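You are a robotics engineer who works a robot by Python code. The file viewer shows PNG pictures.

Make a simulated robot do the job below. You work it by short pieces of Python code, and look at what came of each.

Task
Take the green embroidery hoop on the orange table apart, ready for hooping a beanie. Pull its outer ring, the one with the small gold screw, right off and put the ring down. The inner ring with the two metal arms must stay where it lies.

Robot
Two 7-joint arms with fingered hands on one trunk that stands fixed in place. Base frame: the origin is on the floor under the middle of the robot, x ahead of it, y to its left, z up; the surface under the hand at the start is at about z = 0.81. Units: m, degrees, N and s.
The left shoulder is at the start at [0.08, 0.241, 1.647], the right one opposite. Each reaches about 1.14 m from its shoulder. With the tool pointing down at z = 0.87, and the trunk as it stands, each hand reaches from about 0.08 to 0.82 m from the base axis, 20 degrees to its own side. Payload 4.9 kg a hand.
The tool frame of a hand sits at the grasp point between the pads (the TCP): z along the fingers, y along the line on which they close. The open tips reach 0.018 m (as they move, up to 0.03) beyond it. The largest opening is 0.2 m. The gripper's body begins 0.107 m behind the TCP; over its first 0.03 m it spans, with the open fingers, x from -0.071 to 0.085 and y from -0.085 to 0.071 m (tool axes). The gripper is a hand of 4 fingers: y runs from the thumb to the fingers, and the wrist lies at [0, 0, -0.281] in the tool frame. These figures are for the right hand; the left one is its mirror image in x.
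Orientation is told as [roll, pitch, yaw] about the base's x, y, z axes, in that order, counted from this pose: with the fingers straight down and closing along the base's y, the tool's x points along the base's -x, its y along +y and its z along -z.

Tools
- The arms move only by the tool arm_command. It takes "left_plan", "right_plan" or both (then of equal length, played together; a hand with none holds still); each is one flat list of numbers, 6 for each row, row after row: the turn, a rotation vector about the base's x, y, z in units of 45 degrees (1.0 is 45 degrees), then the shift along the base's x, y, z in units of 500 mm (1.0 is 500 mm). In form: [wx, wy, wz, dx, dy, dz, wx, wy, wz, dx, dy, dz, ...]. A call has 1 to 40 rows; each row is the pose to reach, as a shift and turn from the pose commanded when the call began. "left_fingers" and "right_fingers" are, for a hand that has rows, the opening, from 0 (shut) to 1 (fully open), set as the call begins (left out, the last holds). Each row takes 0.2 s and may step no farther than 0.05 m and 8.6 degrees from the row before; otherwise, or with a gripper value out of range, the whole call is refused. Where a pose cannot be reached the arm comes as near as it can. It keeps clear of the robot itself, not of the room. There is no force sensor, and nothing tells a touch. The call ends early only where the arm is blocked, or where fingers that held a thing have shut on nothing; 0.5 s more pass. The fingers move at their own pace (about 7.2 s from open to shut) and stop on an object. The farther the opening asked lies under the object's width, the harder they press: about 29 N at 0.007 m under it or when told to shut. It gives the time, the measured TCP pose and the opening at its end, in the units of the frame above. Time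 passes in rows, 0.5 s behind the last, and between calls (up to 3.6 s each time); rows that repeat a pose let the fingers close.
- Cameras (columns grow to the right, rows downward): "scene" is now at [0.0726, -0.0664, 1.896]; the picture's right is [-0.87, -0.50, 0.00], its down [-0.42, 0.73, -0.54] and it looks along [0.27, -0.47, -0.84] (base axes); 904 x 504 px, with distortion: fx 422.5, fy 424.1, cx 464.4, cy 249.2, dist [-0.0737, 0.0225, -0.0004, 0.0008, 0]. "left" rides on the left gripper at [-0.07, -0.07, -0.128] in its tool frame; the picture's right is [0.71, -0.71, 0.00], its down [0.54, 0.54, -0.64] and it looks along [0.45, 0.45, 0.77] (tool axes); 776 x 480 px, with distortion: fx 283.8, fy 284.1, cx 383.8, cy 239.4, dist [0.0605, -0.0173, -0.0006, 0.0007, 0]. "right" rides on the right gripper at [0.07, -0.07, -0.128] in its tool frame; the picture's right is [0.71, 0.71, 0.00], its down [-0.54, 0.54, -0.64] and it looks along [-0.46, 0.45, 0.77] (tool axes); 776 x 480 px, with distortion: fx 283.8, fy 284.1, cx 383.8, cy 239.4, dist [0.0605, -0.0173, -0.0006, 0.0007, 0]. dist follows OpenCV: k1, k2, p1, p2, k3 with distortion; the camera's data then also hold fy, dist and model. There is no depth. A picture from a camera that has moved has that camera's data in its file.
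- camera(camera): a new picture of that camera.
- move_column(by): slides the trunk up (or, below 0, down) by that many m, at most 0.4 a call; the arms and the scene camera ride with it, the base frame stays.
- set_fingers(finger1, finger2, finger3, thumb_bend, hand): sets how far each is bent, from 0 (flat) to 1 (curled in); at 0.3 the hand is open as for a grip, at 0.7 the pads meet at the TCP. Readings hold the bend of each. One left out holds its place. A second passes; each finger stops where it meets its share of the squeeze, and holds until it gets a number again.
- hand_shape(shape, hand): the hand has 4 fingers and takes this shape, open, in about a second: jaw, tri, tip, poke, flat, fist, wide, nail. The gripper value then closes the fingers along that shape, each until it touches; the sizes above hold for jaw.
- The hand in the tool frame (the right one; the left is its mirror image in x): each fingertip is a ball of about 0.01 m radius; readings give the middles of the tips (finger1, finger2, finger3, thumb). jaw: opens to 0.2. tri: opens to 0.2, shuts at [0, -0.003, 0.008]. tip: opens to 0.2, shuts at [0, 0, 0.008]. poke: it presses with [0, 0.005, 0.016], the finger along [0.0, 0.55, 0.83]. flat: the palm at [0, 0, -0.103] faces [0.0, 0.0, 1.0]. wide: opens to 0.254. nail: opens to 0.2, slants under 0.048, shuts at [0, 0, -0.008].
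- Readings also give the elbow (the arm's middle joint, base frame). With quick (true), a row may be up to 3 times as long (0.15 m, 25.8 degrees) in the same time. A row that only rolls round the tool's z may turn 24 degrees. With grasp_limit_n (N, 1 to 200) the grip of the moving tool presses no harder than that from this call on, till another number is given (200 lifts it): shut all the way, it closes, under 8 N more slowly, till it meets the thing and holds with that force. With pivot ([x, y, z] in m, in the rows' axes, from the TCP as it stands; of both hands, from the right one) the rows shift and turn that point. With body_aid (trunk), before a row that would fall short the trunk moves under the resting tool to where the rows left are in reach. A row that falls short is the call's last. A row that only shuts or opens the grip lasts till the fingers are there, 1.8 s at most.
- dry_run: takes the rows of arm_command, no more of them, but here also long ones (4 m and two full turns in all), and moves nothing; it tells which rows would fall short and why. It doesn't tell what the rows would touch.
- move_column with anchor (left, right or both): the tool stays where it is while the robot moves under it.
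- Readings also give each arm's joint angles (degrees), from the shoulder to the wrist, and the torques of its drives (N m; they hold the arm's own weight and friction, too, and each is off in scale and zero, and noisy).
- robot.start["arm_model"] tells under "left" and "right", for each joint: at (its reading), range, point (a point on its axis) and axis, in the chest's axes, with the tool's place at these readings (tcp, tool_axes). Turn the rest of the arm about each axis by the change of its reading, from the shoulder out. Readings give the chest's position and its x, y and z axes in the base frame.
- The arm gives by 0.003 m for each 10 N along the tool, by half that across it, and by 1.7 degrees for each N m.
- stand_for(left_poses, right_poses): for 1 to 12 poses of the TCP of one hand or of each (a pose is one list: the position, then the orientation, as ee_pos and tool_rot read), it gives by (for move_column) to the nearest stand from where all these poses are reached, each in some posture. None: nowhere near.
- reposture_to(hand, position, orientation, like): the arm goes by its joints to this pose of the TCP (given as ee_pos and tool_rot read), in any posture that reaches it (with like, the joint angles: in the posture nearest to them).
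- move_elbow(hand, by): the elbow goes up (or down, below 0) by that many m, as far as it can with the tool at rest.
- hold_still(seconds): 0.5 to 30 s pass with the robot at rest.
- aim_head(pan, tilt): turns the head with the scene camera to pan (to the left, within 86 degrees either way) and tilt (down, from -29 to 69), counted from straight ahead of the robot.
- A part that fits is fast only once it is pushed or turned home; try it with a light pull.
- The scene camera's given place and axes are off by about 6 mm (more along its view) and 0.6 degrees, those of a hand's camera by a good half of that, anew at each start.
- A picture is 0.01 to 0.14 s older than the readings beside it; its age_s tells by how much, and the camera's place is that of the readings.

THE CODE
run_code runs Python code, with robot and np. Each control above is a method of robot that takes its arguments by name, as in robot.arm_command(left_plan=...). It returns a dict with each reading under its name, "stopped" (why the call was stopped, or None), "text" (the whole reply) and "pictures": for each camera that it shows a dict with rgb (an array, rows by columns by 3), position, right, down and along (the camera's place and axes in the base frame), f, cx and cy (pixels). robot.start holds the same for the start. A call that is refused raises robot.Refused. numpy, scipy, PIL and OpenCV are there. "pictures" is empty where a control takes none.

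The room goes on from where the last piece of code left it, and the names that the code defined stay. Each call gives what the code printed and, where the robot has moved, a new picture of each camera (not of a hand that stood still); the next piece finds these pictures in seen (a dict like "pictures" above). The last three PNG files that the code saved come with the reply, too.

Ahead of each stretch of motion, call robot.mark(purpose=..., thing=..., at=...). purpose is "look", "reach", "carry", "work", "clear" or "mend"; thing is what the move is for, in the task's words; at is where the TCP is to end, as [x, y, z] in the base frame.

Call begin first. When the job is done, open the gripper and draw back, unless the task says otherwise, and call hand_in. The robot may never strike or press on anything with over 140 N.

Request:
begin()

```text
The code runs in /workdir/runs/start0.
t: 0.0
left_ee_pos: [0.5875, -0.0044, 1.0878]
left_tool_rot: [0.0, 0.0, 0.1]
left_opening: 0.1999
left_shape: jaw
left_bend: [0.3, 0.3, 0.3, 0.3]
left_fingertips: [[-0.1113, -0.0004, 0.0084], [-0.0006, 0.1104, 0.0077], [0.1099, 0.0001, 0.0083], [0.0001, -0.1102, 0.0078]]
left_joint angles: [-22.5, 16.7, -4.0, 98.7, 1.2, -115.3, 116.8]
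left_joint torques: [0.33, 25.68, 0.64, 13.16, 0.18, 0.05, 0.02]
left_elbow: [0.2339, 0.1779, 1.2335]
right_ee_pos: [0.5196, -0.5388, 1.0327]
right_tool_rot: [0.1, 0.1, 0.0]
right_opening: 0.1997
right_shape: jaw
right_bend: [0.3, 0.3, 0.3, 0.3]
right_fingertips: [[0.109, 0.0004, 0.008], [-0.0001, 0.1091, 0.0084], [-0.1089, -0.0001, 0.0081], [0.0008, -0.1099, 0.0079]]
right_joint angles: [36.1, 10.7, -2.3, 99.0, 0.5, -109.6, -123.7]
right_joint torques: [-0.45, 15.96, 1.29, 15.38, 0.02, 0.13, 0.09]
right_elbow: [0.1803, -0.315, 1.2146]
trunk travel left (down, up): [-0.665, 0.175]
chest position: [0.005, -0.0024, 1.648]
chest axes: [[1.0, 0.0002, -0.0034], [-0.0002, 1.0, 0.0016], [0.0034, -0.0016, 1.0]]
head pan, tilt: [-60.2, 57.1]
at 0 s; pictures: scene, right, left
```

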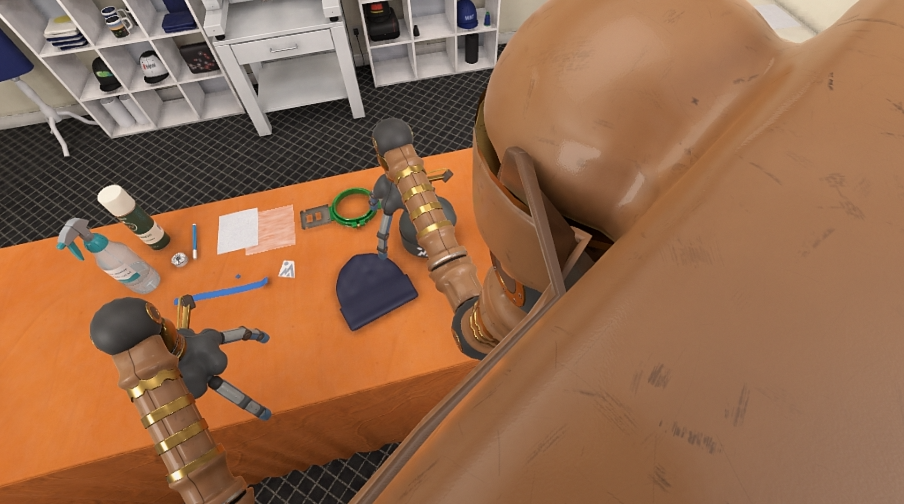

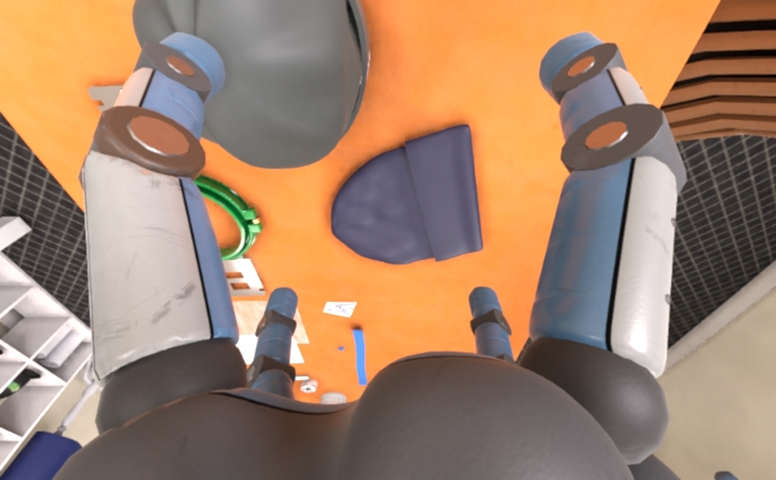

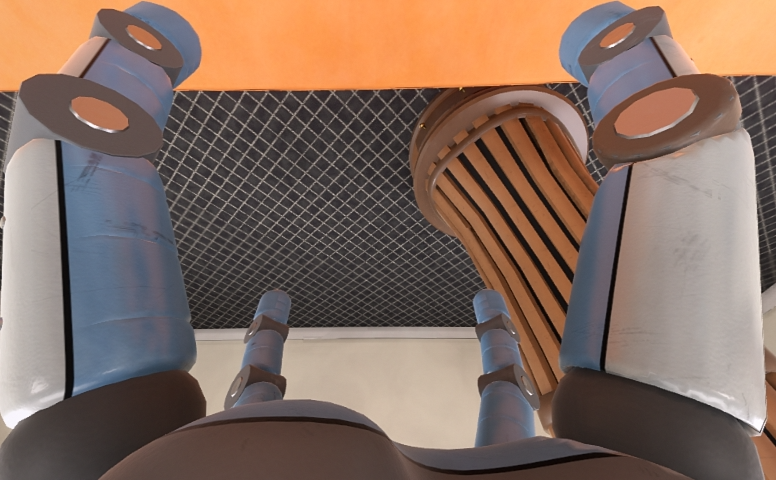

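```python
import cv2, json
from PIL import Image
s=robot.start
print(s.keys())
for k,p in s['pictures'].items():
    print(k,{a:(b if a!='rgb' else b.shape) for a,b in p.items()})
print(s['arm_model'])
def crop(p,x0,y0,x1,y1,k,name):
    im=p['rgb'][y0:y1,x0:x1]
    im=cv2.resize(im,None,fx=k,fy=k,interpolation=cv2.INTER_CUBIC)
    Image.fromarray(im).save(name)
crop(s['pictures']['scene'],280,150,480,280,6,'a.png')
crop(s['pictures']['right'],170,150,350,340,5,'b.png')
```

```text
dict_keys(['stopped', 'text', 't', 'left_ee_pos', 'left_tool_rot', 'left_opening', 'left_shape', 'left_bend', 'left_fingertips', 'left_joint angles', 'left_joint torques', 'left_elbow', 'right_ee_pos', 'right_tool_rot', 'right_opening', 'right_shape', 'right_bend', 'right_fingertips', 'right_joint angles', 'right_joint torques', 'right_elbow', 'trunk travel left (down, up)', 'chest position', 'chest axes', 'head pan, tilt', 'pictures', 'arm_model'])
scene {'position': array([ 0.0726, -0.0664,  1.896 ]), 'right': array([-0.8675, -0.4975,  0.0021]), 'down': array([-0.4198,  0.7296, -0.54  ]), 'along': array([ 0.2671, -0.4693, -0.8417]), 'f': 422.5, 'cx': 464.4, 'cy': 249.2, 'fy': 424.1, 'dist': array([-0.0737,  0.0225, -0.0004,  0.0008,  0.    ]), 'model': 'radial', 'age_s': 0.047, 'rgb': (504, 904, 3)}
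right {'position': array([ 0.4504, -0.6081,  1.1593]), 'right': array([-0.7069,  0.7073,  0.0018]), 'down': array([0.5422, 0.5402, 0.6435]), 'along': array([ 0.4542,  0.4559, -0.7655]), 'f': 283.8, 'cx': 383.8, 'cy': 239.4, 'fy': 284.1, 'dist': array([ 0.0605, -0.0173, -0.0006,  0.0007,  0.    ]), 'model': 'radial', 'age_s': 0.032, 'rgb': (480, 776, 3)}
left {'position': array([ 0.6593, -0.0724,  1.215 ]), 'right': array([-7.073e-01, -7.069e-01,  2.000e-04]), 'down': array([-0.5406,  0.5412,  0.644 ]), 'along': array([-0.4553,  0.4554, -0.765 ]), 'f': 283.8, 'cx': 383.8, 'cy': 239.4, 'fy': 284.1, 'dist': array([ 0.0605, -0.0173, -0.0006,  0.0007,  0.    ]), 'model': 'radial', 'age_s': 0.025, 'rgb': (480, 776, 3)}
{'left': {'at': [-22.47, 16.71, -3.96, 98.74, 1.23, -115.28, 116.8], 'range': [[-107.0, 107.0], [-66.0, 124.0], [-147.0, 147.0], [2.0, 147.0], [-164.0, 164.0], [-115.0, 115.0], [-172.0, 172.0]], 'point': [[0.0741, 0.2437, 0.1103], [0.0745, 0.2436, 0.0], [0.1105, 0.2286, -0.1283], [0.2302, 0.176, -0.4158], [0.3529, 0.115, -0.396], [0.5788, 0.0009, -0.2746], [0.5792, 0.0007, -0.3446]], 'axis': [[-0.0034, 0.0016, 1.0], [-0.3822, -0.9241, 0.0002], [-0.269, 0.1114, 0.9567], [-0.4423, -0.8967, -0.0199], [-0.8048, 0.4066, -0.4324], [-0.4507, -0.8927, -0.0006], [-0.0056, 0.0022, 1.0]], 'slides': [False, False, False, False, False, False, False], 'tcp': [0.5803, 0.0003, -0.5553], 'tool_axes': [[-1.0, -0.0002, -0.0056], [-0.0002, 1.0, -0.0022], [0.0056, -0.0022, -1.0]]}, 'right': {'at': [36.11, 10.66, -2.26, 99.05, 0.49, -109.57, -123.71], 'range': [[-107.0, 107.0], [-66.0, 124.0], [-147.0, 147.0], [2.0, 147.0], [-164.0, 164.0], [-115.0, 115.0], [-172.0, 172.0]], 'point': [[0.0741, -0.2381, 0.1111], [0.0745, -0.2383, 0.0008], [0.095, -0.2532, -0.131], [0.1766, -0.3104, -0.4306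], [0.2914, -0.3875, -0.4245], [0.5109, -0.5341, -0.3289], [0.5113, -0.5342, -0.3989]], 'axis': [[0.0034, -0.0016, -1.0], [-0.5893, -0.8079, -0.0007], [0.1528, -0.1106, -0.982], [-0.5575, -0.8301, 0.0068], [0.7818, -0.5223, 0.3406], [-0.5551, -0.8318, -0.0013], [0.0057, -0.0022, -1.0]], 'slides': [False, False, False, False, False, False, False], 'tcp': [0.5125, -0.5347, -0.6096], 'tool_axes': [[-1.0, 0.0001, -0.0057], [0.0001, 1.0, -0.0022], [0.0057, -0.0022, -1.0]]}}
at 0 s; pictures: a.png, b.png
```

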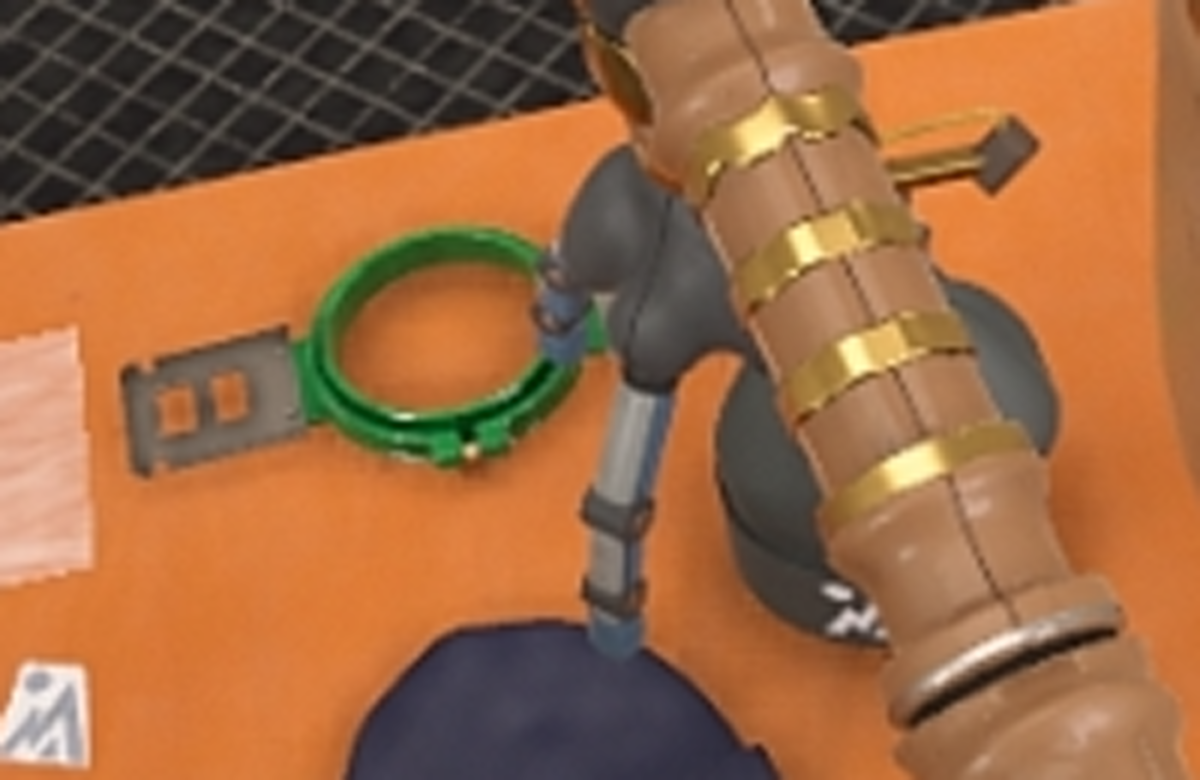

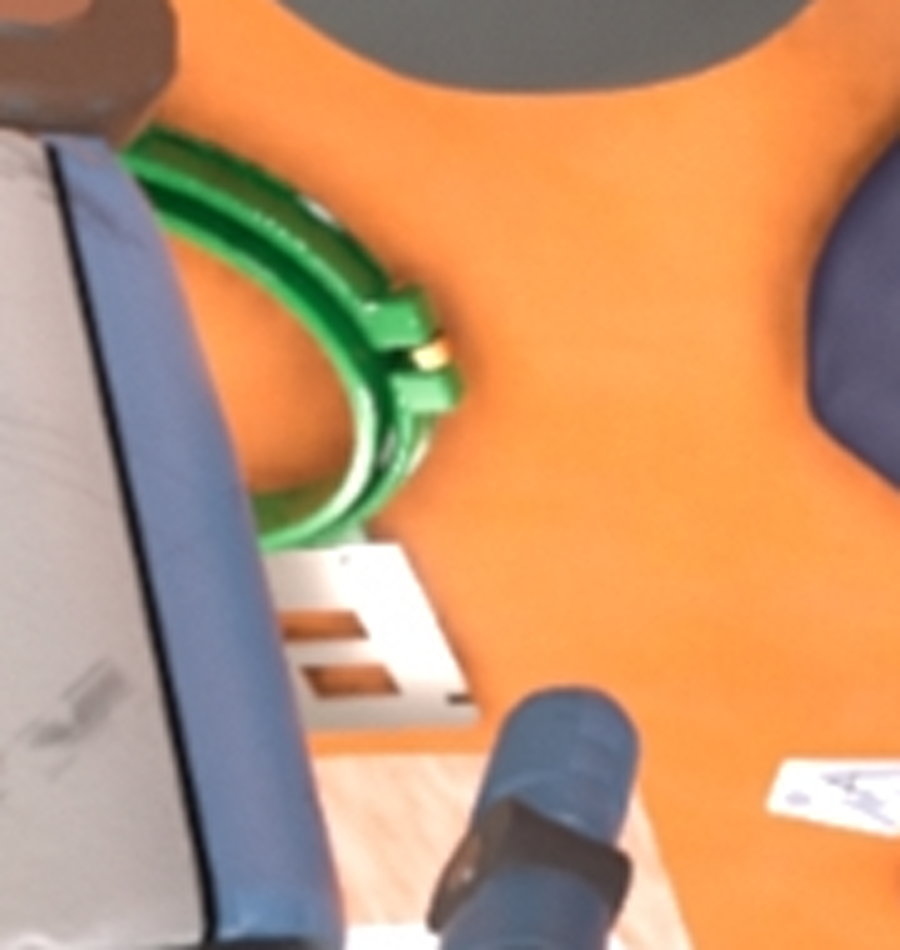

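```python
def ray(p,u,v):
    K=np.array([[p['f'],0,p['cx']],[0,p['fy'],p['cy']],[0,0,1]])
    xy=cv2.undistortPointsIter(np.array([[[u,v]]],float),K,np.array(p['dist']),None,None,(cv2.TERM_CRITERIA_COUNT|cv2.TERM_CRITERIA_EPS,50,1e-9))[0,0]
    d=xy[0]*np.array(p['right'])+xy[1]*np.array(p['down'])+np.array(p['along'])
    return np.array(p['position']),d/np.linalg.norm(d)
def onz(p,u,v,z):
    o,d=ray(p,u,v); return o+d*(z-o[2])/d[2]
def proj(p,P):
    P=np.atleast_2d(P)-np.array(p['position'])
    c=np.stack([P@np.array(p['right']),P@np.array(p['down']),P@np.array(p['along'])],1)
    K=np.array([[p['f'],0,p['cx']],[0,p['fy'],p['cy']],[0,0,1]])
    return cv2.projectPoints(c,np.zeros(3),np.zeros(3),K,np.array(p['dist']))[0][:,0]
def tri(*obs):
    A=np.zeros((3,3));b=np.zeros(3);R=[]
    for p,u,v in obs:
        o,d=ray(p,u,v);M=np.eye(3)-np.outer(d,d);A+=M;b+=M@o;R.append((o,M))
    X=np.linalg.solve(A,b)
    return X,[float(np.linalg.norm(M@(X-o))) for o,M in R]
S0=s['pictures']['scene'];R0=s['pictures']['right'];L0=s['pictures']['left']
np.set_printoptions(precision=4,suppress=True)
sc=lambda x,y:(S0,280+(x+.5)/6-.5,150+(y+.5)/6-.5)
rc=lambda x,y:(R0,170+(x+.5)/5-.5,150+(y+.5)/5-.5)
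print('screw',tri(sc(471,452),rc(430,355)))
print('arm corner',tri(sc(140,477),rc(478,720)))
print('arm corner in',tri(sc(308,432),rc(400,545)))
print('logo dot',tri(sc(40,682),rc(797,799)))
for n,(x,y) in dict(c=(450,330),l=(305,350),t=(460,228),b=(450,455),cap=(880,480),capl=(715,450)).items():
    print(n,onz(*sc(x,y),0.83))
for uv in [(0,250),(470,150),(0,485),(470,362)]:
    print(uv,onz(S0,*uv,0.81))
```

```text
screw (array([ 0.7363, -0.567 ,  0.8435]), [0.0009029130351826622, 0.0009029130351825999])
arm corner (array([ 0.8842, -0.4729,  0.8305]), [0.0006569617141654536, 0.0006569617141656526])
arm corner in (array([ 0.8208, -0.5364,  0.8354]), [0.00204820431646767, 0.002048204316467684])
logo dot (array([ 0.8522, -0.3564,  0.8209]), [0.00034886232221369347, 0.00034886232221354466])
c [ 0.8037 -0.6317  0.83  ]
l [ 0.8637 -0.5819  0.83  ]
t [ 0.8436 -0.6917  0.83  ]
b [ 0.7522 -0.5659  0.83  ]
cap [ 0.5488 -0.6642  0.83  ]
capl [ 0.6336 -0.6375  0.83  ]
(0, 250) [1.7193 0.0817 0.81  ]
(470, 150) [ 0.6106 -1.0496  0.81  ]
(0, 485) [1.0387 0.4445 0.81  ]
(470, 362) [ 0.2304 -0.3756  0.81  ]
at 0 s; pictures: none, as the robot has not moved
```

```python
from scipy.spatial.transform import Rotation as Rot
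RD=np.diag([-1.,1,-1])
def rpy2R(r): return Rot.from_euler('xyz',r,degrees=True).as_matrix()@RD
def R2rpy(R): return Rot.from_matrix(R@RD.T).as_euler('xyz',degrees=True)
def ortho(p,z,x0,x1,y0,y1,res,grid=0.1):
    xs=np.arange(x1,x0,-res);ys=np.arange(y1,y0,-res)
    X,Y=np.meshgrid(xs,ys,indexing='ij')
    P=np.stack([X.ravel(),Y.ravel(),np.full(X.size,z)],1)
    Q=P-np.array(p['position']);dz=Q@np.array(p['along'])
    rr=np.hypot(Q@np.array(p['right']),Q@np.array(p['down']))/np.maximum(dz,1e-6)
    uv=proj(p,P);uv[(dz<0.01)|(rr>1.75)]=-10
    uv=uv.reshape(X.shape+(2,)).astype(np.float32)
    im=cv2.remap(p['rgb'],uv[...,0],uv[...,1],cv2.INTER_CUBIC)
    if grid:
        for x in np.arange(np.ceil(x0/grid)*grid,x1,grid):
            r=int(round((x1-x)/res));cv2.line(im,(0,r),(im.shape[1],r),(255,255,255),1);cv2.putText(im,'%.2f'%x,(2,r-2),0,0.45,(0,255,255),1)
        for y in np.arange(np.ceil(y0/grid)*grid,y1,grid):
            c=int(round((y1-y)/res));cv2.line(im,(c,0),(c,im.shape[0]),(255,255,255),1);cv2.putText(im,'%.2f'%y,(c+2,12),0,0.45,(0,255,255),1)
    return im
Image.fromarray(ortho(S0,0.82,0.1,1.3,-1.0,0.3,0.00125)).save('a.png')
Image.fromarray(ortho(R0,0.82,0.1,1.3,-1.0,0.3,0.00125)).save('b.png')
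def toolR(az,tilt,roll):
    # tool z: heading az, tilt from straight down; roll about tool z (0: tool +y is the upper side)
    a,t=np.radians([az,tilt])
    h=np.array([np.cos(a),np.sin(a),0]);z=h*np.sin(t)-np.array([0,0,1])*np.cos(t)
    y=h*np.cos(t)+np.array([0,0,1])*np.sin(t);x=np.cross(y,z)
    return np.stack([x,y,z],1)@Rot.from_euler('z',roll,degrees=True).as_matrix()
for P in ([0.85,-0.52,0.845],[0.86,-0.535,0.845]):
  for tilt in (45,50,55,60,65,70):
    R=toolR(-44.6,tilt,-135)
    try:
        r=robot.stand_for(left_poses=[list(P)+list(R2rpy(R))],right_poses=[[0.79,-0.62,0.85,0,0,0],[0.79,-0.62,0.95,0,0,0]])
        print(P,tilt,R@np.array([-.07,-.07,0]),r['text'] if isinstance(r,dict) else r)
    except robot.Refused as e: print(tilt,e)
```

```text
[0.85, -0.52, 0.845] 45 [ 0.0498 -0.0492  0.07  ] by: None
[0.85, -0.52, 0.845] 50 [ 0.0453 -0.0447  0.0758] by: None
[0.85, -0.52, 0.845] 55 [ 0.0404 -0.0399  0.0811] by: None
[0.85, -0.52, 0.845] 60 [ 0.0352 -0.0348  0.0857] by: None
[0.85, -0.52, 0.845] 65 [ 0.0298 -0.0294  0.0897] by: None
[0.85, -0.52, 0.845] 70 [ 0.0241 -0.0238  0.093 ] by: None
[0.86, -0.535, 0.845] 45 [ 0.0498 -0.0492  0.07  ] by: None
[0.86, -0.535, 0.845] 50 [ 0.0453 -0.0447  0.0758] by: None
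[0.86, -0.535, 0.845] 55 [ 0.0404 -0.0399  0.0811] by: None
[0.86, -0.535, 0.845] 60 [ 0.0352 -0.0348  0.0857] by: None
[0.86, -0.535, 0.845] 65 [ 0.0298 -0.0294  0.0897] by: None
[0.86, -0.535, 0.845] 70 [ 0.0241 -0.0238  0.093 ] by: None
at 0 s; pictures: scene, a.png, b.png
```

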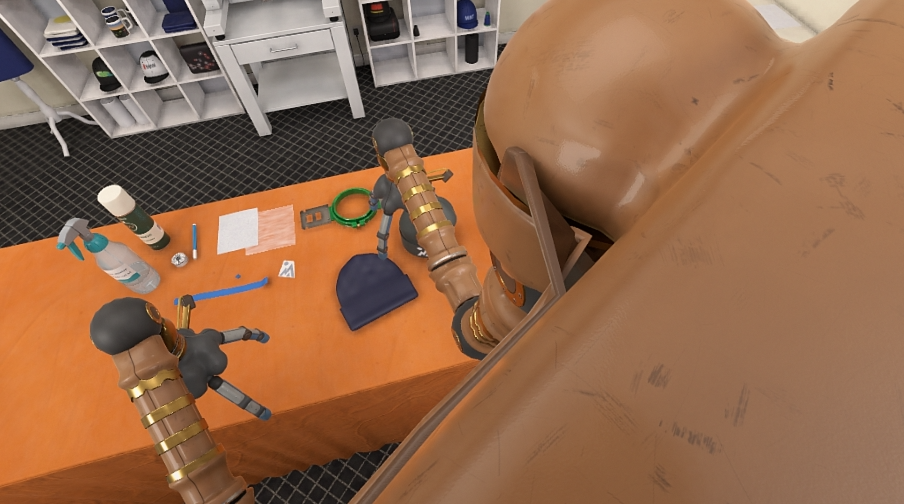

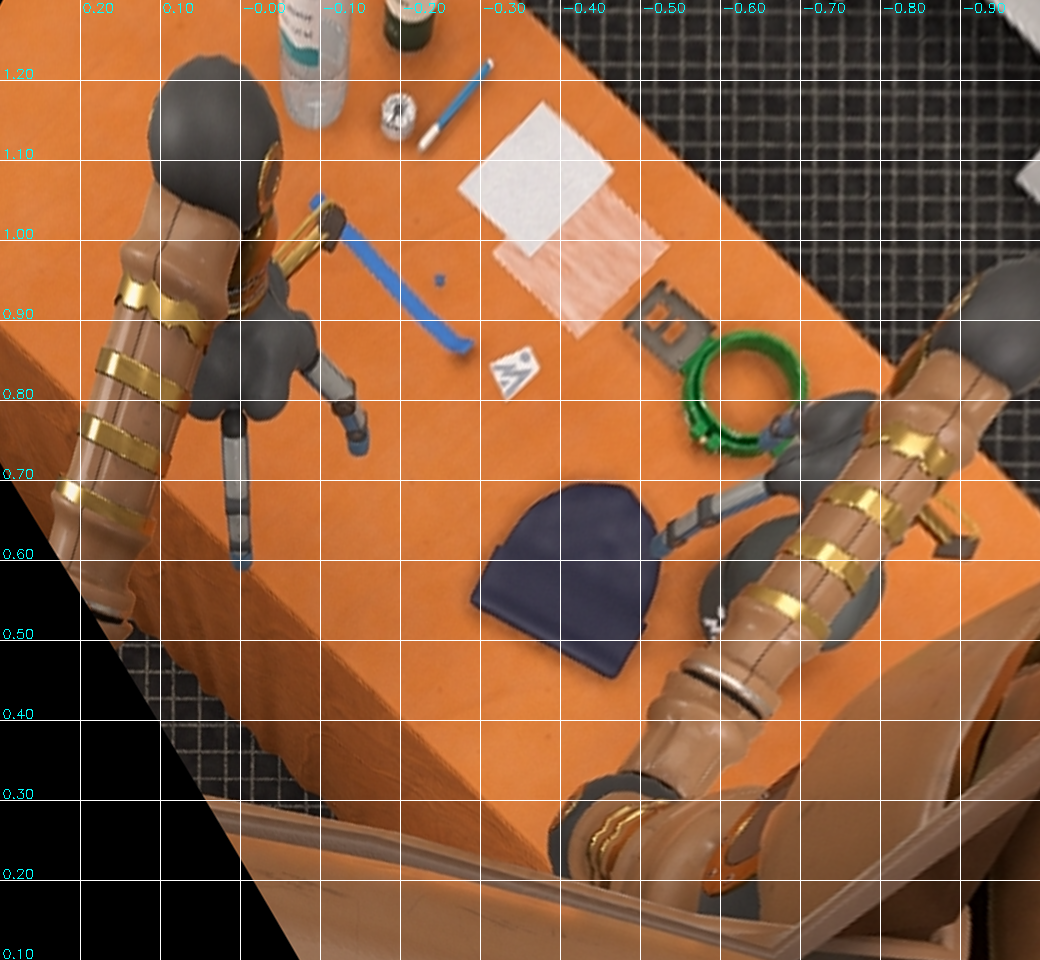

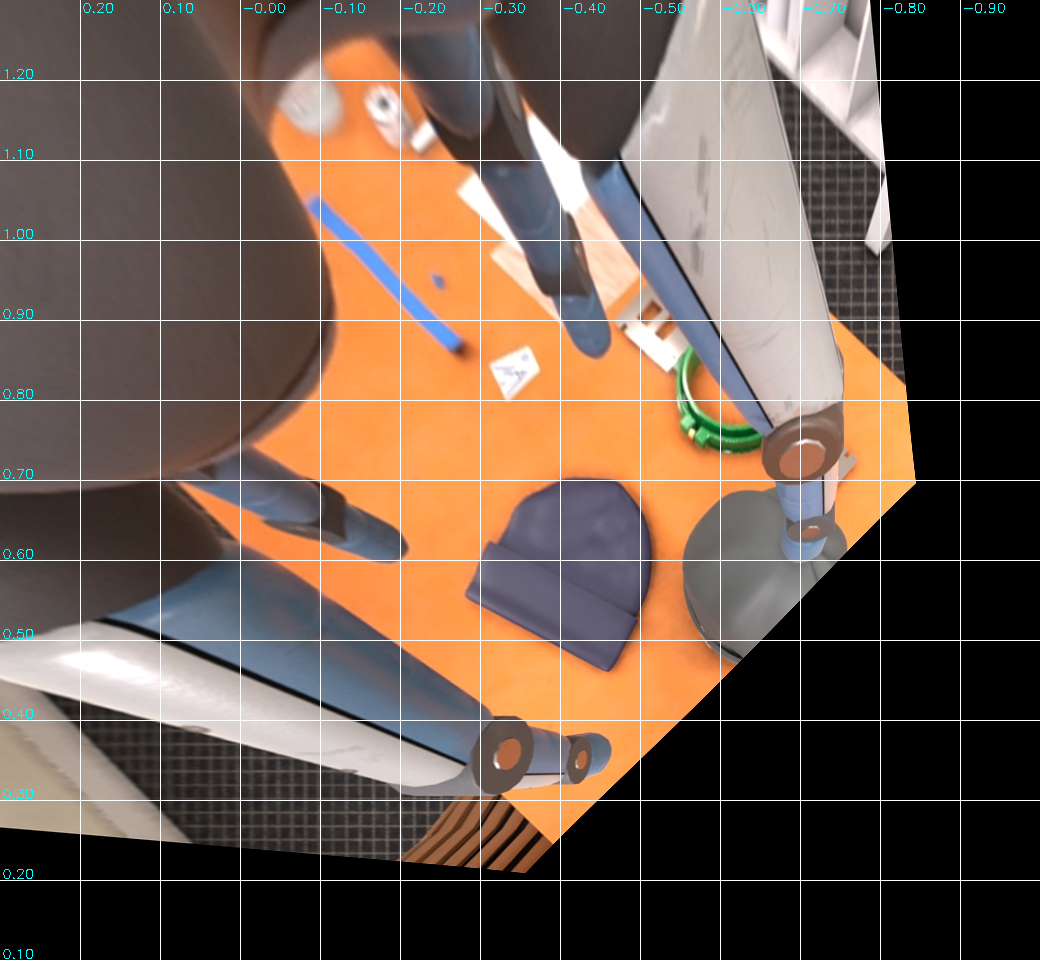

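```python
AM=s['arm_model']
def fk(side,q,chest=None):
    m=AM[side];R=np.eye(3);t=np.zeros(3);pts=[]
    for i in range(7):
        a=np.array(m['axis'][i]);a=a/np.linalg.norm(a);p=np.array(m['point'][i])
        pts.append(R@p+t)
        Ri=Rot.from_rotvec(a*np.radians(q[i]-m['at'][i])).as_matrix()
        t=t+R@(p-Ri@p);R=R@Ri
    tcp=R@np.array(m['tcp'])+t;Rt=R@np.array(m['tool_axes']).T
    C=np.array(s['chest axes']).T;c=np.array(s['chest position'] if chest is None else chest)
    return C@tcp+c,C@Rt,[C@p+c for p in pts]
for e in (2,5,10,15,20,25,30,40):
    q=np.array(AM['left']['at']);q[3]=e
    _,_,pts=fk('left',q);print(e,np.linalg.norm(pts[5]-pts[1]))
def sf(**k):
    try:
        r=robot.stand_for(**k);return r['text']
    except robot.Refused as e: return str(e)
print('right',sf(right_poses=[[0.795,-0.62,0.85,0,0,0],[0.795,-0.62,0.95,0,0,0]]))
sh=np.array([0.08,0.241]);h=np.array([np.cos(np.radians(-44.6)),np.sin(np.radians(-44.6))])
for D in (0.95,1.0,1.03,1.06,1.08,1.10):
    print(D,[ (tilt,sf(left_poses=[list(sh+D*h)+[0.845]+list(R2rpy(toolR(-44.6,tilt,-135)))])) for tilt in (40,50,60,70,80)])
```

```text
2 0.8613219466668727
5 0.8628022889774064
10 0.8639572343374997
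15 0.8634701725350679
20 0.8613420351023138
25 0.857576892331358
30 0.852181945933544
40 0.8365470228125979
right by: -0.4
0.95 [(40, 'by: -0.5'), (50, 'by: -0.6'), (60, 'by: -0.6'), (70, 'by: -0.6'), (80, 'by: -0.6')]
1.0 [(40, 'by: -0.6'), (50, 'by: -0.6'), (60, 'by: -0.6'), (70, 'by: -0.6'), (80, 'by: -0.6')]
1.03 [(40, 'by: None'), (50, 'by: -0.6'), (60, 'by: -0.6'), (70, 'by: -0.6'), (80, 'by: -0.6')]
1.06 [(40, 'by: None'), (50, 'by: None'), (60, 'by: -0.6'), (70, 'by: -0.6'), (80, 'by: -0.6')]
1.08 [(40, 'by: None'), (50, 'by: None'), (60, 'by: None'), (70, 'by: None'), (80, 'by: -0.6')]
1.1 [(40, 'by: None'), (50, 'by: None'), (60, 'by: None'), (70, 'by: None'), (80, 'by: None')]
at 0 s; pictures: scene
```

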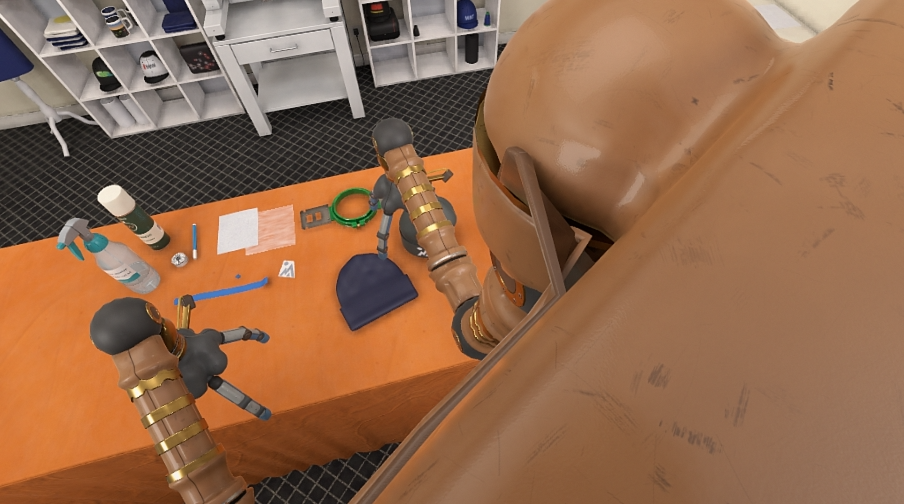

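```python
def rows(p0,R0_,poses):
    out=[]
    for p,R in poses:
        out+=list(Rot.from_matrix(R@R0_.T).as_rotvec(degrees=True)/45)+list((np.array(p)-p0)/0.5)
    return [float(x) for x in out]
pL=np.array(s['left_ee_pos']);RL=rpy2R(s['left_tool_rot'])
pR=np.array(s['right_ee_pos']);RR=rpy2R(s['right_tool_rot'])
for D,tilt in ((1.08,55),(1.09,55),(1.10,55),(1.10,60),(1.11,65)):
    P=np.array(list(sh+D*h)+[0.84+0.55]);R=toolR(-44.6,tilt,-135)
    w=P-R[:,2]*0.281
    r=robot.dry_run(left_plan=rows(pL,RL,[(P,R)]))
    print(D,tilt,np.linalg.norm(w-np.array([0.08,0.241,1.647])),r['text'])
```

```text
1.08 55 0.8552037980449027 every row is in reach
left fingertips at the last pose, as now bent (base frame): [[0.939, -0.496, 1.45], [0.876, -0.433, 1.322], [0.766, -0.543, 1.322], [0.83, -0.606, 1.45]]
1.09 55 0.8651415500954295 every row is in reach
left fingertips at the last pose, as now bent (base frame): [[0.946, -0.503, 1.45], [0.883, -0.44, 1.322], [0.773, -0.55, 1.322], [0.837, -0.613, 1.45]]
1.1 55 0.8750807203981917 left hand would fall short: row 1 (row 1: the arm is stretched; short by 0.014 m and 1.0 degrees; no clear posture reaches the last pose from here; with body_aid the robot looks for a place from which the rows are in reach)
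left fingertips at the last pose, as now bent (base frame): [[0.953, -0.51, 1.45], [0.89, -0.447, 1.322], [0.78, -0.558, 1.322], [0.844, -0.62, 1.45]]
1.1 60 0.8645322986334634 every row is in reach
left fingertips at the last pose, as now bent (base frame): [[0.949, -0.506, 1.454], [0.894, -0.451, 1.319], [0.785, -0.562, 1.319], [0.84, -0.617, 1.454]]
1.11 65 0.866427510109496 every row is in reach
left fingertips at the last pose, as now bent (base frame): [[0.952, -0.509, 1.458], [0.906, -0.463, 1.317], [0.796, -0.573, 1.317], [0.843, -0.62, 1.458]]
at 0 s; pictures: scene
```

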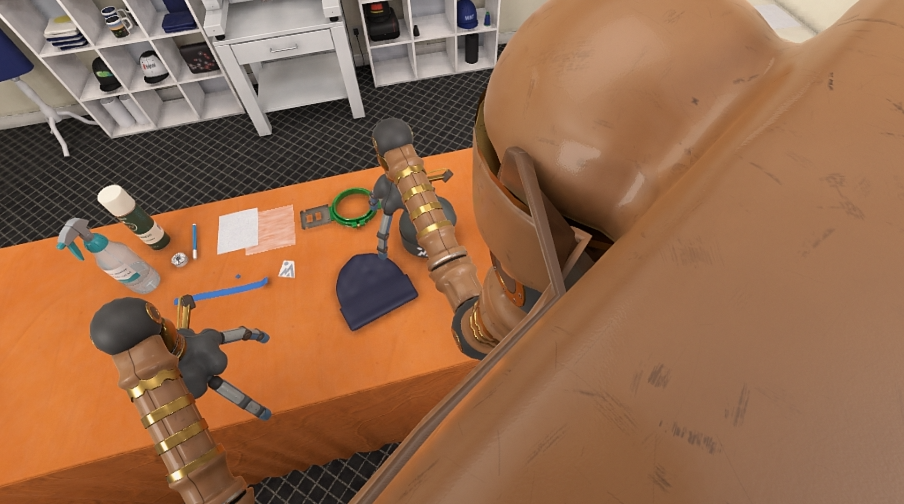

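```python
from scipy.spatial.transform import Slerp
cmd={'left':(pL.copy(),RL.copy()),'right':(pR.copy(),RR.copy())}
def path(a,b,n,ease=True):
    sl=Slerp([0,1],Rot.from_matrix([a[1],b[1]]));out=[]
    for i in range(1,n+1):
        t=i/n
        if ease:t=t*t*(3-2*t)
        out.append((a[0]+(np.array(b[0])-a[0])*t,sl(t).as_matrix()))
    return out
def go(left=None,right=None,dry=False,**k):
    if left is not None:k['left_plan']=rows(*cmd['left'],left)
    if right is not None:k['right_plan']=rows(*cmd['right'],right)
    if dry:
        return robot.dry_run(**{a:b for a,b in k.items() if a.endswith('plan')})['text']
    r=robot.arm_command(**k)
    if left is not None:cmd['left']=left[-1]
    if right is not None:cmd['right']=right[-1]
    return r
robot.mark(purpose='reach',thing='outer ring of the green embroidery hoop',at=[0.795,-0.62,0.85])
r=robot.aim_head(pan=-36,tilt=40)
T=(np.array([0.765,-0.61,1.033]),rpy2R([0,0,0]))
pp=path(cmd['right'],T,9)
d=go(right=pp,dry=True);print(d)
if 'every row' in d:
    r=go(right=pp);print(r['text'])
```

```text
every row is in reach
right fingertips at the last pose, as now bent (base frame): [[0.655, -0.608, 1.026], [0.764, -0.499, 1.025], [0.873, -0.608, 1.026], [0.764, -0.718, 1.026]]
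t: 3.5
left_ee_pos: [0.5871, -0.0043, 1.0877]
left_tool_rot: [0.0, 0.0, 0.1]
left_opening: 0.1999
left_shape: jaw
left_bend: [0.3, 0.3, 0.3, 0.3]
left_fingertips: [[-0.1113, -0.0004, 0.0084], [-0.0006, 0.1104, 0.0077], [0.1099, 0.0001, 0.0083], [0.0001, -0.1102, 0.0078]]
left_joint angles: [-22.5, 16.5, -4.0, 99.1, 1.2, -115.5, 116.8]
left_joint torques: [0.86, 25.69, 0.86, 12.8, 0.24, 0.1, 0.01]
left_elbow: [0.2331, 0.176, 1.2293]
right_ee_pos: [0.7651, -0.6094, 1.0335]
right_tool_rot: [0.0, 0.1, 0.1]
right_opening: 0.1997
right_shape: jaw
right_bend: [0.3, 0.3, 0.3, 0.3]
right_fingertips: [[0.109, 0.0004, 0.008], [-0.0001, 0.1091, 0.0084], [-0.1089, -0.0001, 0.0081], [0.0008, -0.1099, 0.0079]]
right_joint angles: [29.5, 48.4, -3.7, 38.5, 2.7, -86.8, -117.3]
right_joint torques: [-0.22, 27.68, 1.36, 15.78, -0.05, 0.27, 0.12]
right_elbow: [0.3947, -0.4171, 1.3809]
right joints allow a turn about the tool's z of: [300.0, -60.0]
trunk travel left (down, up): [-0.665, 0.175]
chest position: [0.0075, -0.0039, 1.6465]
chest axes: [[1.0, 0.0, -0.0045], [0.0, 1.0, 0.0021], [0.0045, -0.0021, 1.0]]
head pan, tilt: [-36.0, 40.0]
at 3 s; pictures: scene, right
```

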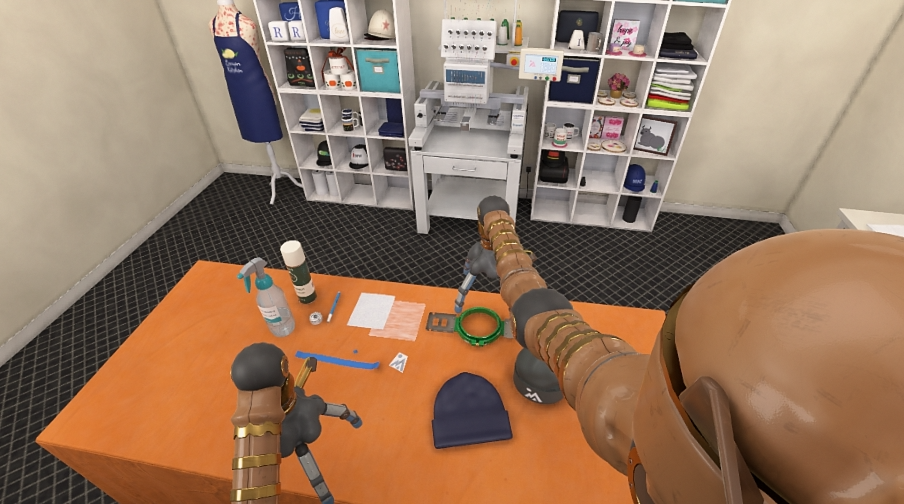

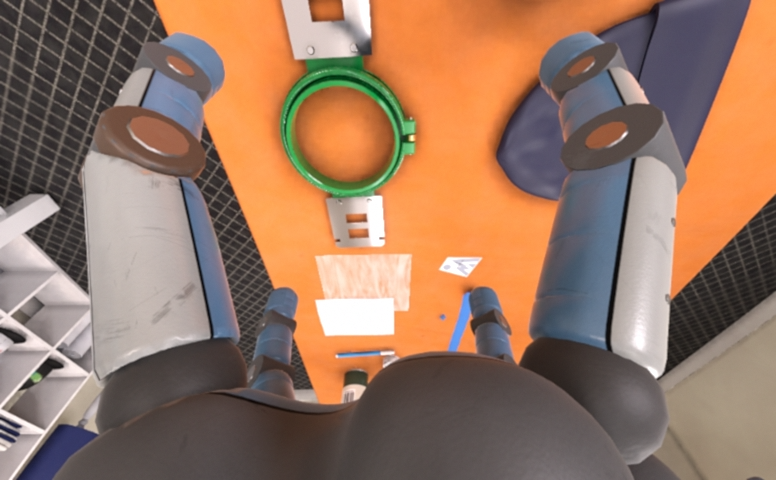

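```python
S1=seen['scene'];R1=seen['right']
crop(R1,260,0,440,255,5,'a.png')
crop(S1,415,290,535,365,10,'b.png')
Image.fromarray(ortho(R1,0.84,0.6,1.0,-0.8,-0.4,0.0004,0.05)).save('c.png')
```

```text
at 3 s; pictures: a.png, b.png, c.png
```

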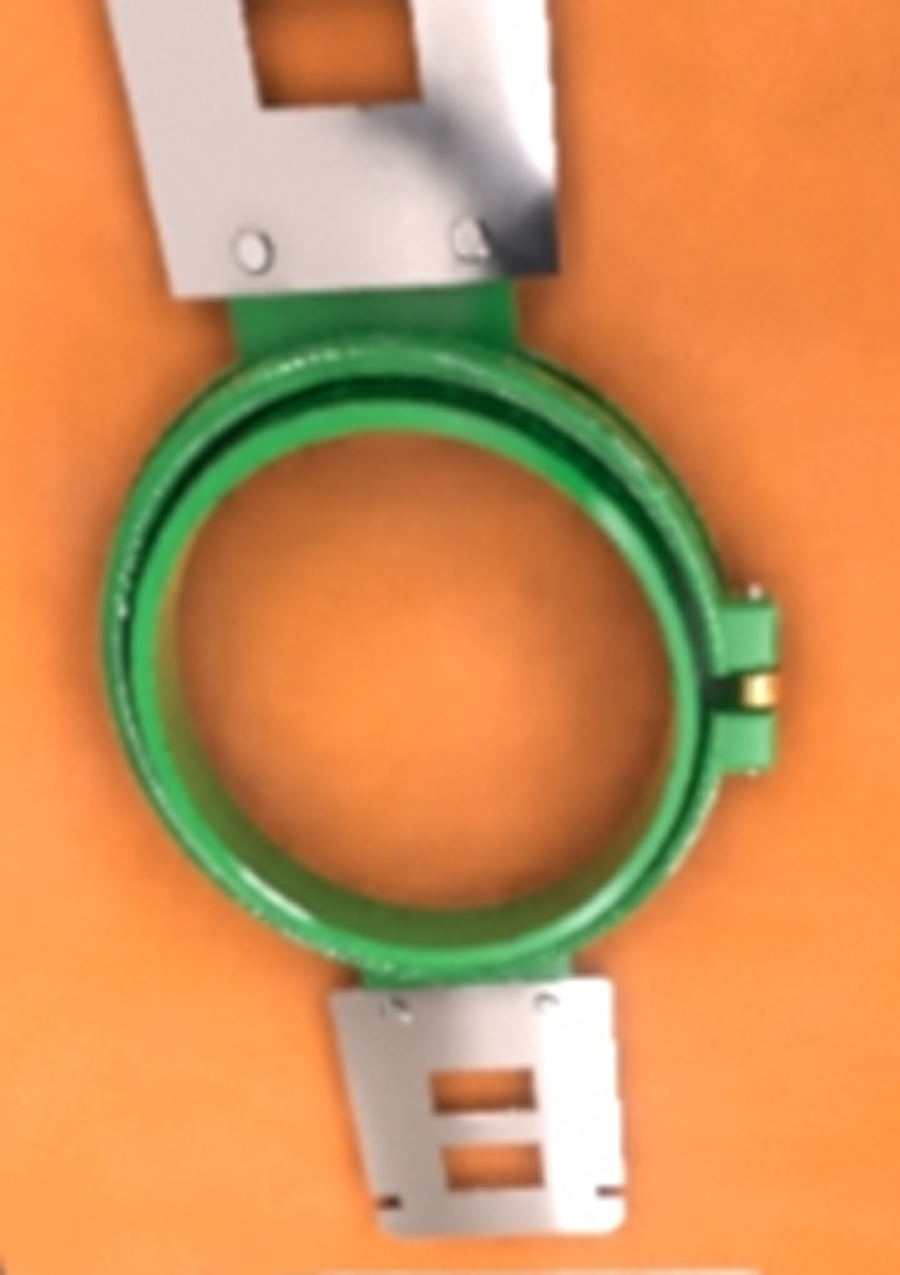

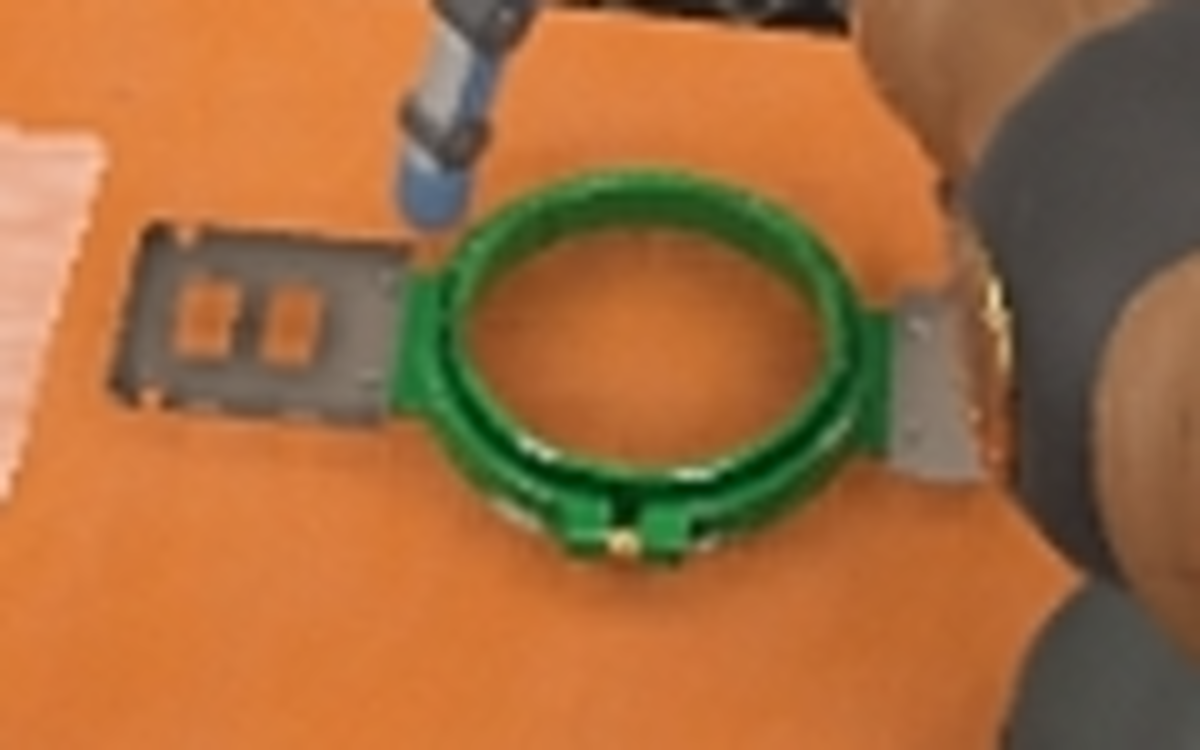

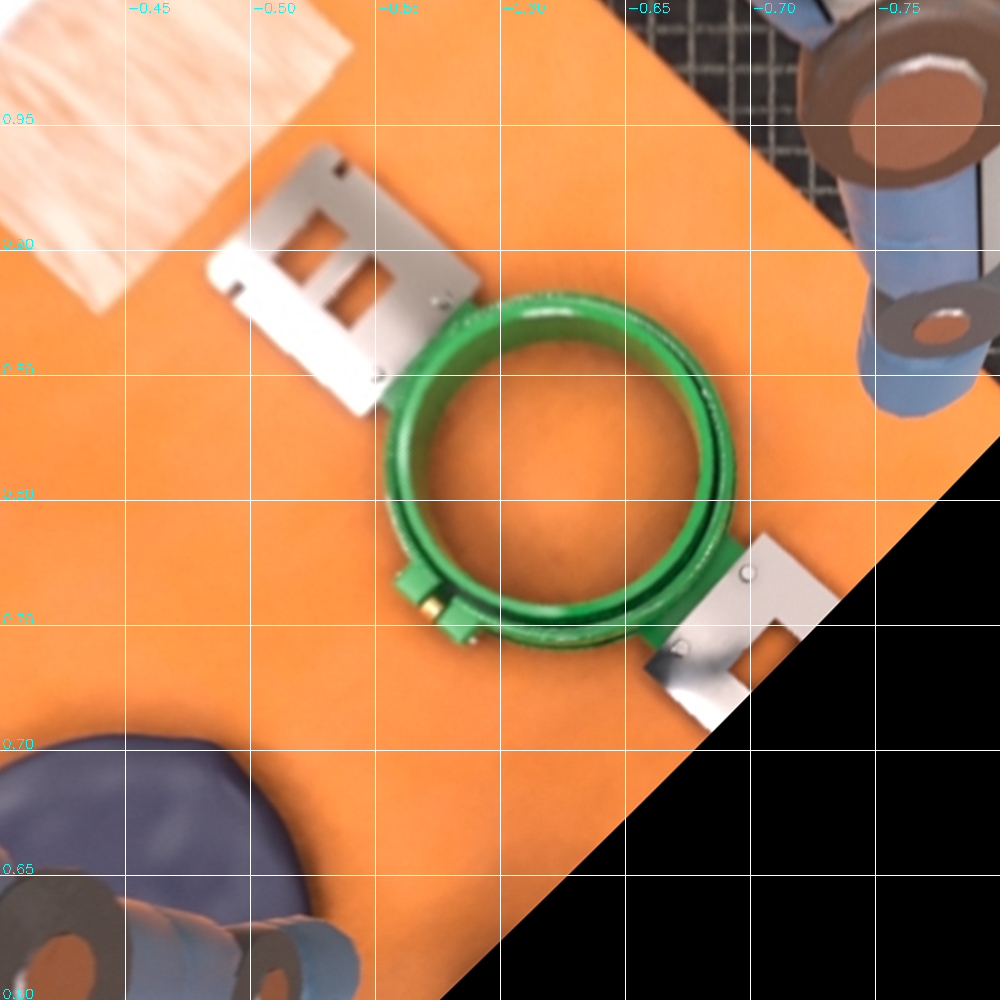

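```python
r1=lambda x,y:(R1,260+(x+.5)/5-.5,(y+.5)/5-.5)
s1=lambda x,y:(S1,415+(x+.5)/10-.5,290+(y+.5)/10-.5)
print('screw',tri(r1(760,690),rc(430,355)),tri(r1(760,690),s1(625,542)))
print('arm in corner',tri(r1(611,978),rc(399,544)),tri(r1(611,978),s1(385,425)))
print('rivet',tri(r1(546,1002),rc(346,557)),tri(r1(546,1002),s1(370,377)))
print('notch',tri(r1(609,1191),rc(459,698)))
print('hole corner',tri(r1(544,1188),rc(402,695)),tri(r1(537,1110),rc(369,638)))
print('rivets far',tri(r1(253,250),s1(918,325)),tri(r1(470,238),s1(912,430)))
print('logo',tri((R1,446,267),rc(797,799)))
print('blue dot',tri((R1,442,316.5),(R0,341,348)),tri((R1,442,316.5),(S1,355,351)))
crop(R0,190,170,280,300,9,'a.png')
crop(R1,340,50,430,180,9,'b.png')
A=ortho(R0,0.82,0.6,1.1,-0.7,-0.2,0.0007,0.05);B=ortho(R1,0.82,0.6,1.1,-0.7,-0.2,0.0007,0.05)
Image.fromarray(np.hstack([A,B])).save('c.png')
```

```text
screw (array([ 0.7614, -0.5643,  0.8169]), [0.00045293515269003944, 0.0004529351526900251]) (array([ 0.7553, -0.5716,  0.8324]), [0.003217974845773651, 0.003217974845773809])
arm in corner (array([ 0.8455, -0.5311,  0.8108]), [0.0003667793470917312, 0.0003667793470916865]) (array([ 0.8374, -0.5392,  0.8288]), [0.00022502749213832452, 0.00022502749213812394])
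rivet (array([ 0.8637, -0.5398,  0.8111]), [0.000529779614463904, 0.0005297796144639484]) (array([ 0.8555, -0.5464,  0.8293]), [0.00035904058411331043, 0.0003590405841133087])
notch (array([ 0.9006, -0.4772,  0.8121]), [0.0005199212434210961, 0.000519921243421044])
hole corner (array([ 0.9147, -0.4923,  0.8113]), [0.00036458910677164216, 0.0003645891067717111]) (array([ 0.8927, -0.5159,  0.8129]), [1.114122961243373e-05, 1.1141229612296132e-05])
rivets far (array([ 0.7684, -0.7019,  0.8334]), [0.004361016008497865, 0.004361016008498319]) (array([ 0.7386, -0.6745,  0.8286]), [0.004370028010782663, 0.004370028010783134])
logo (array([ 0.8721, -0.3445,  0.8042]), [0.0005507698801035278, 0.0005507698801033976])
blue dot (array([ 0.9654, -0.2353,  0.8072]), [0.0010641725596344197, 0.0010641725596344503]) (array([ 0.9599, -0.2481,  0.8177]), [0.0027226608353087046, 0.0027226608353085584])
at 3 s; pictures: a.png, b.png, c.png
```

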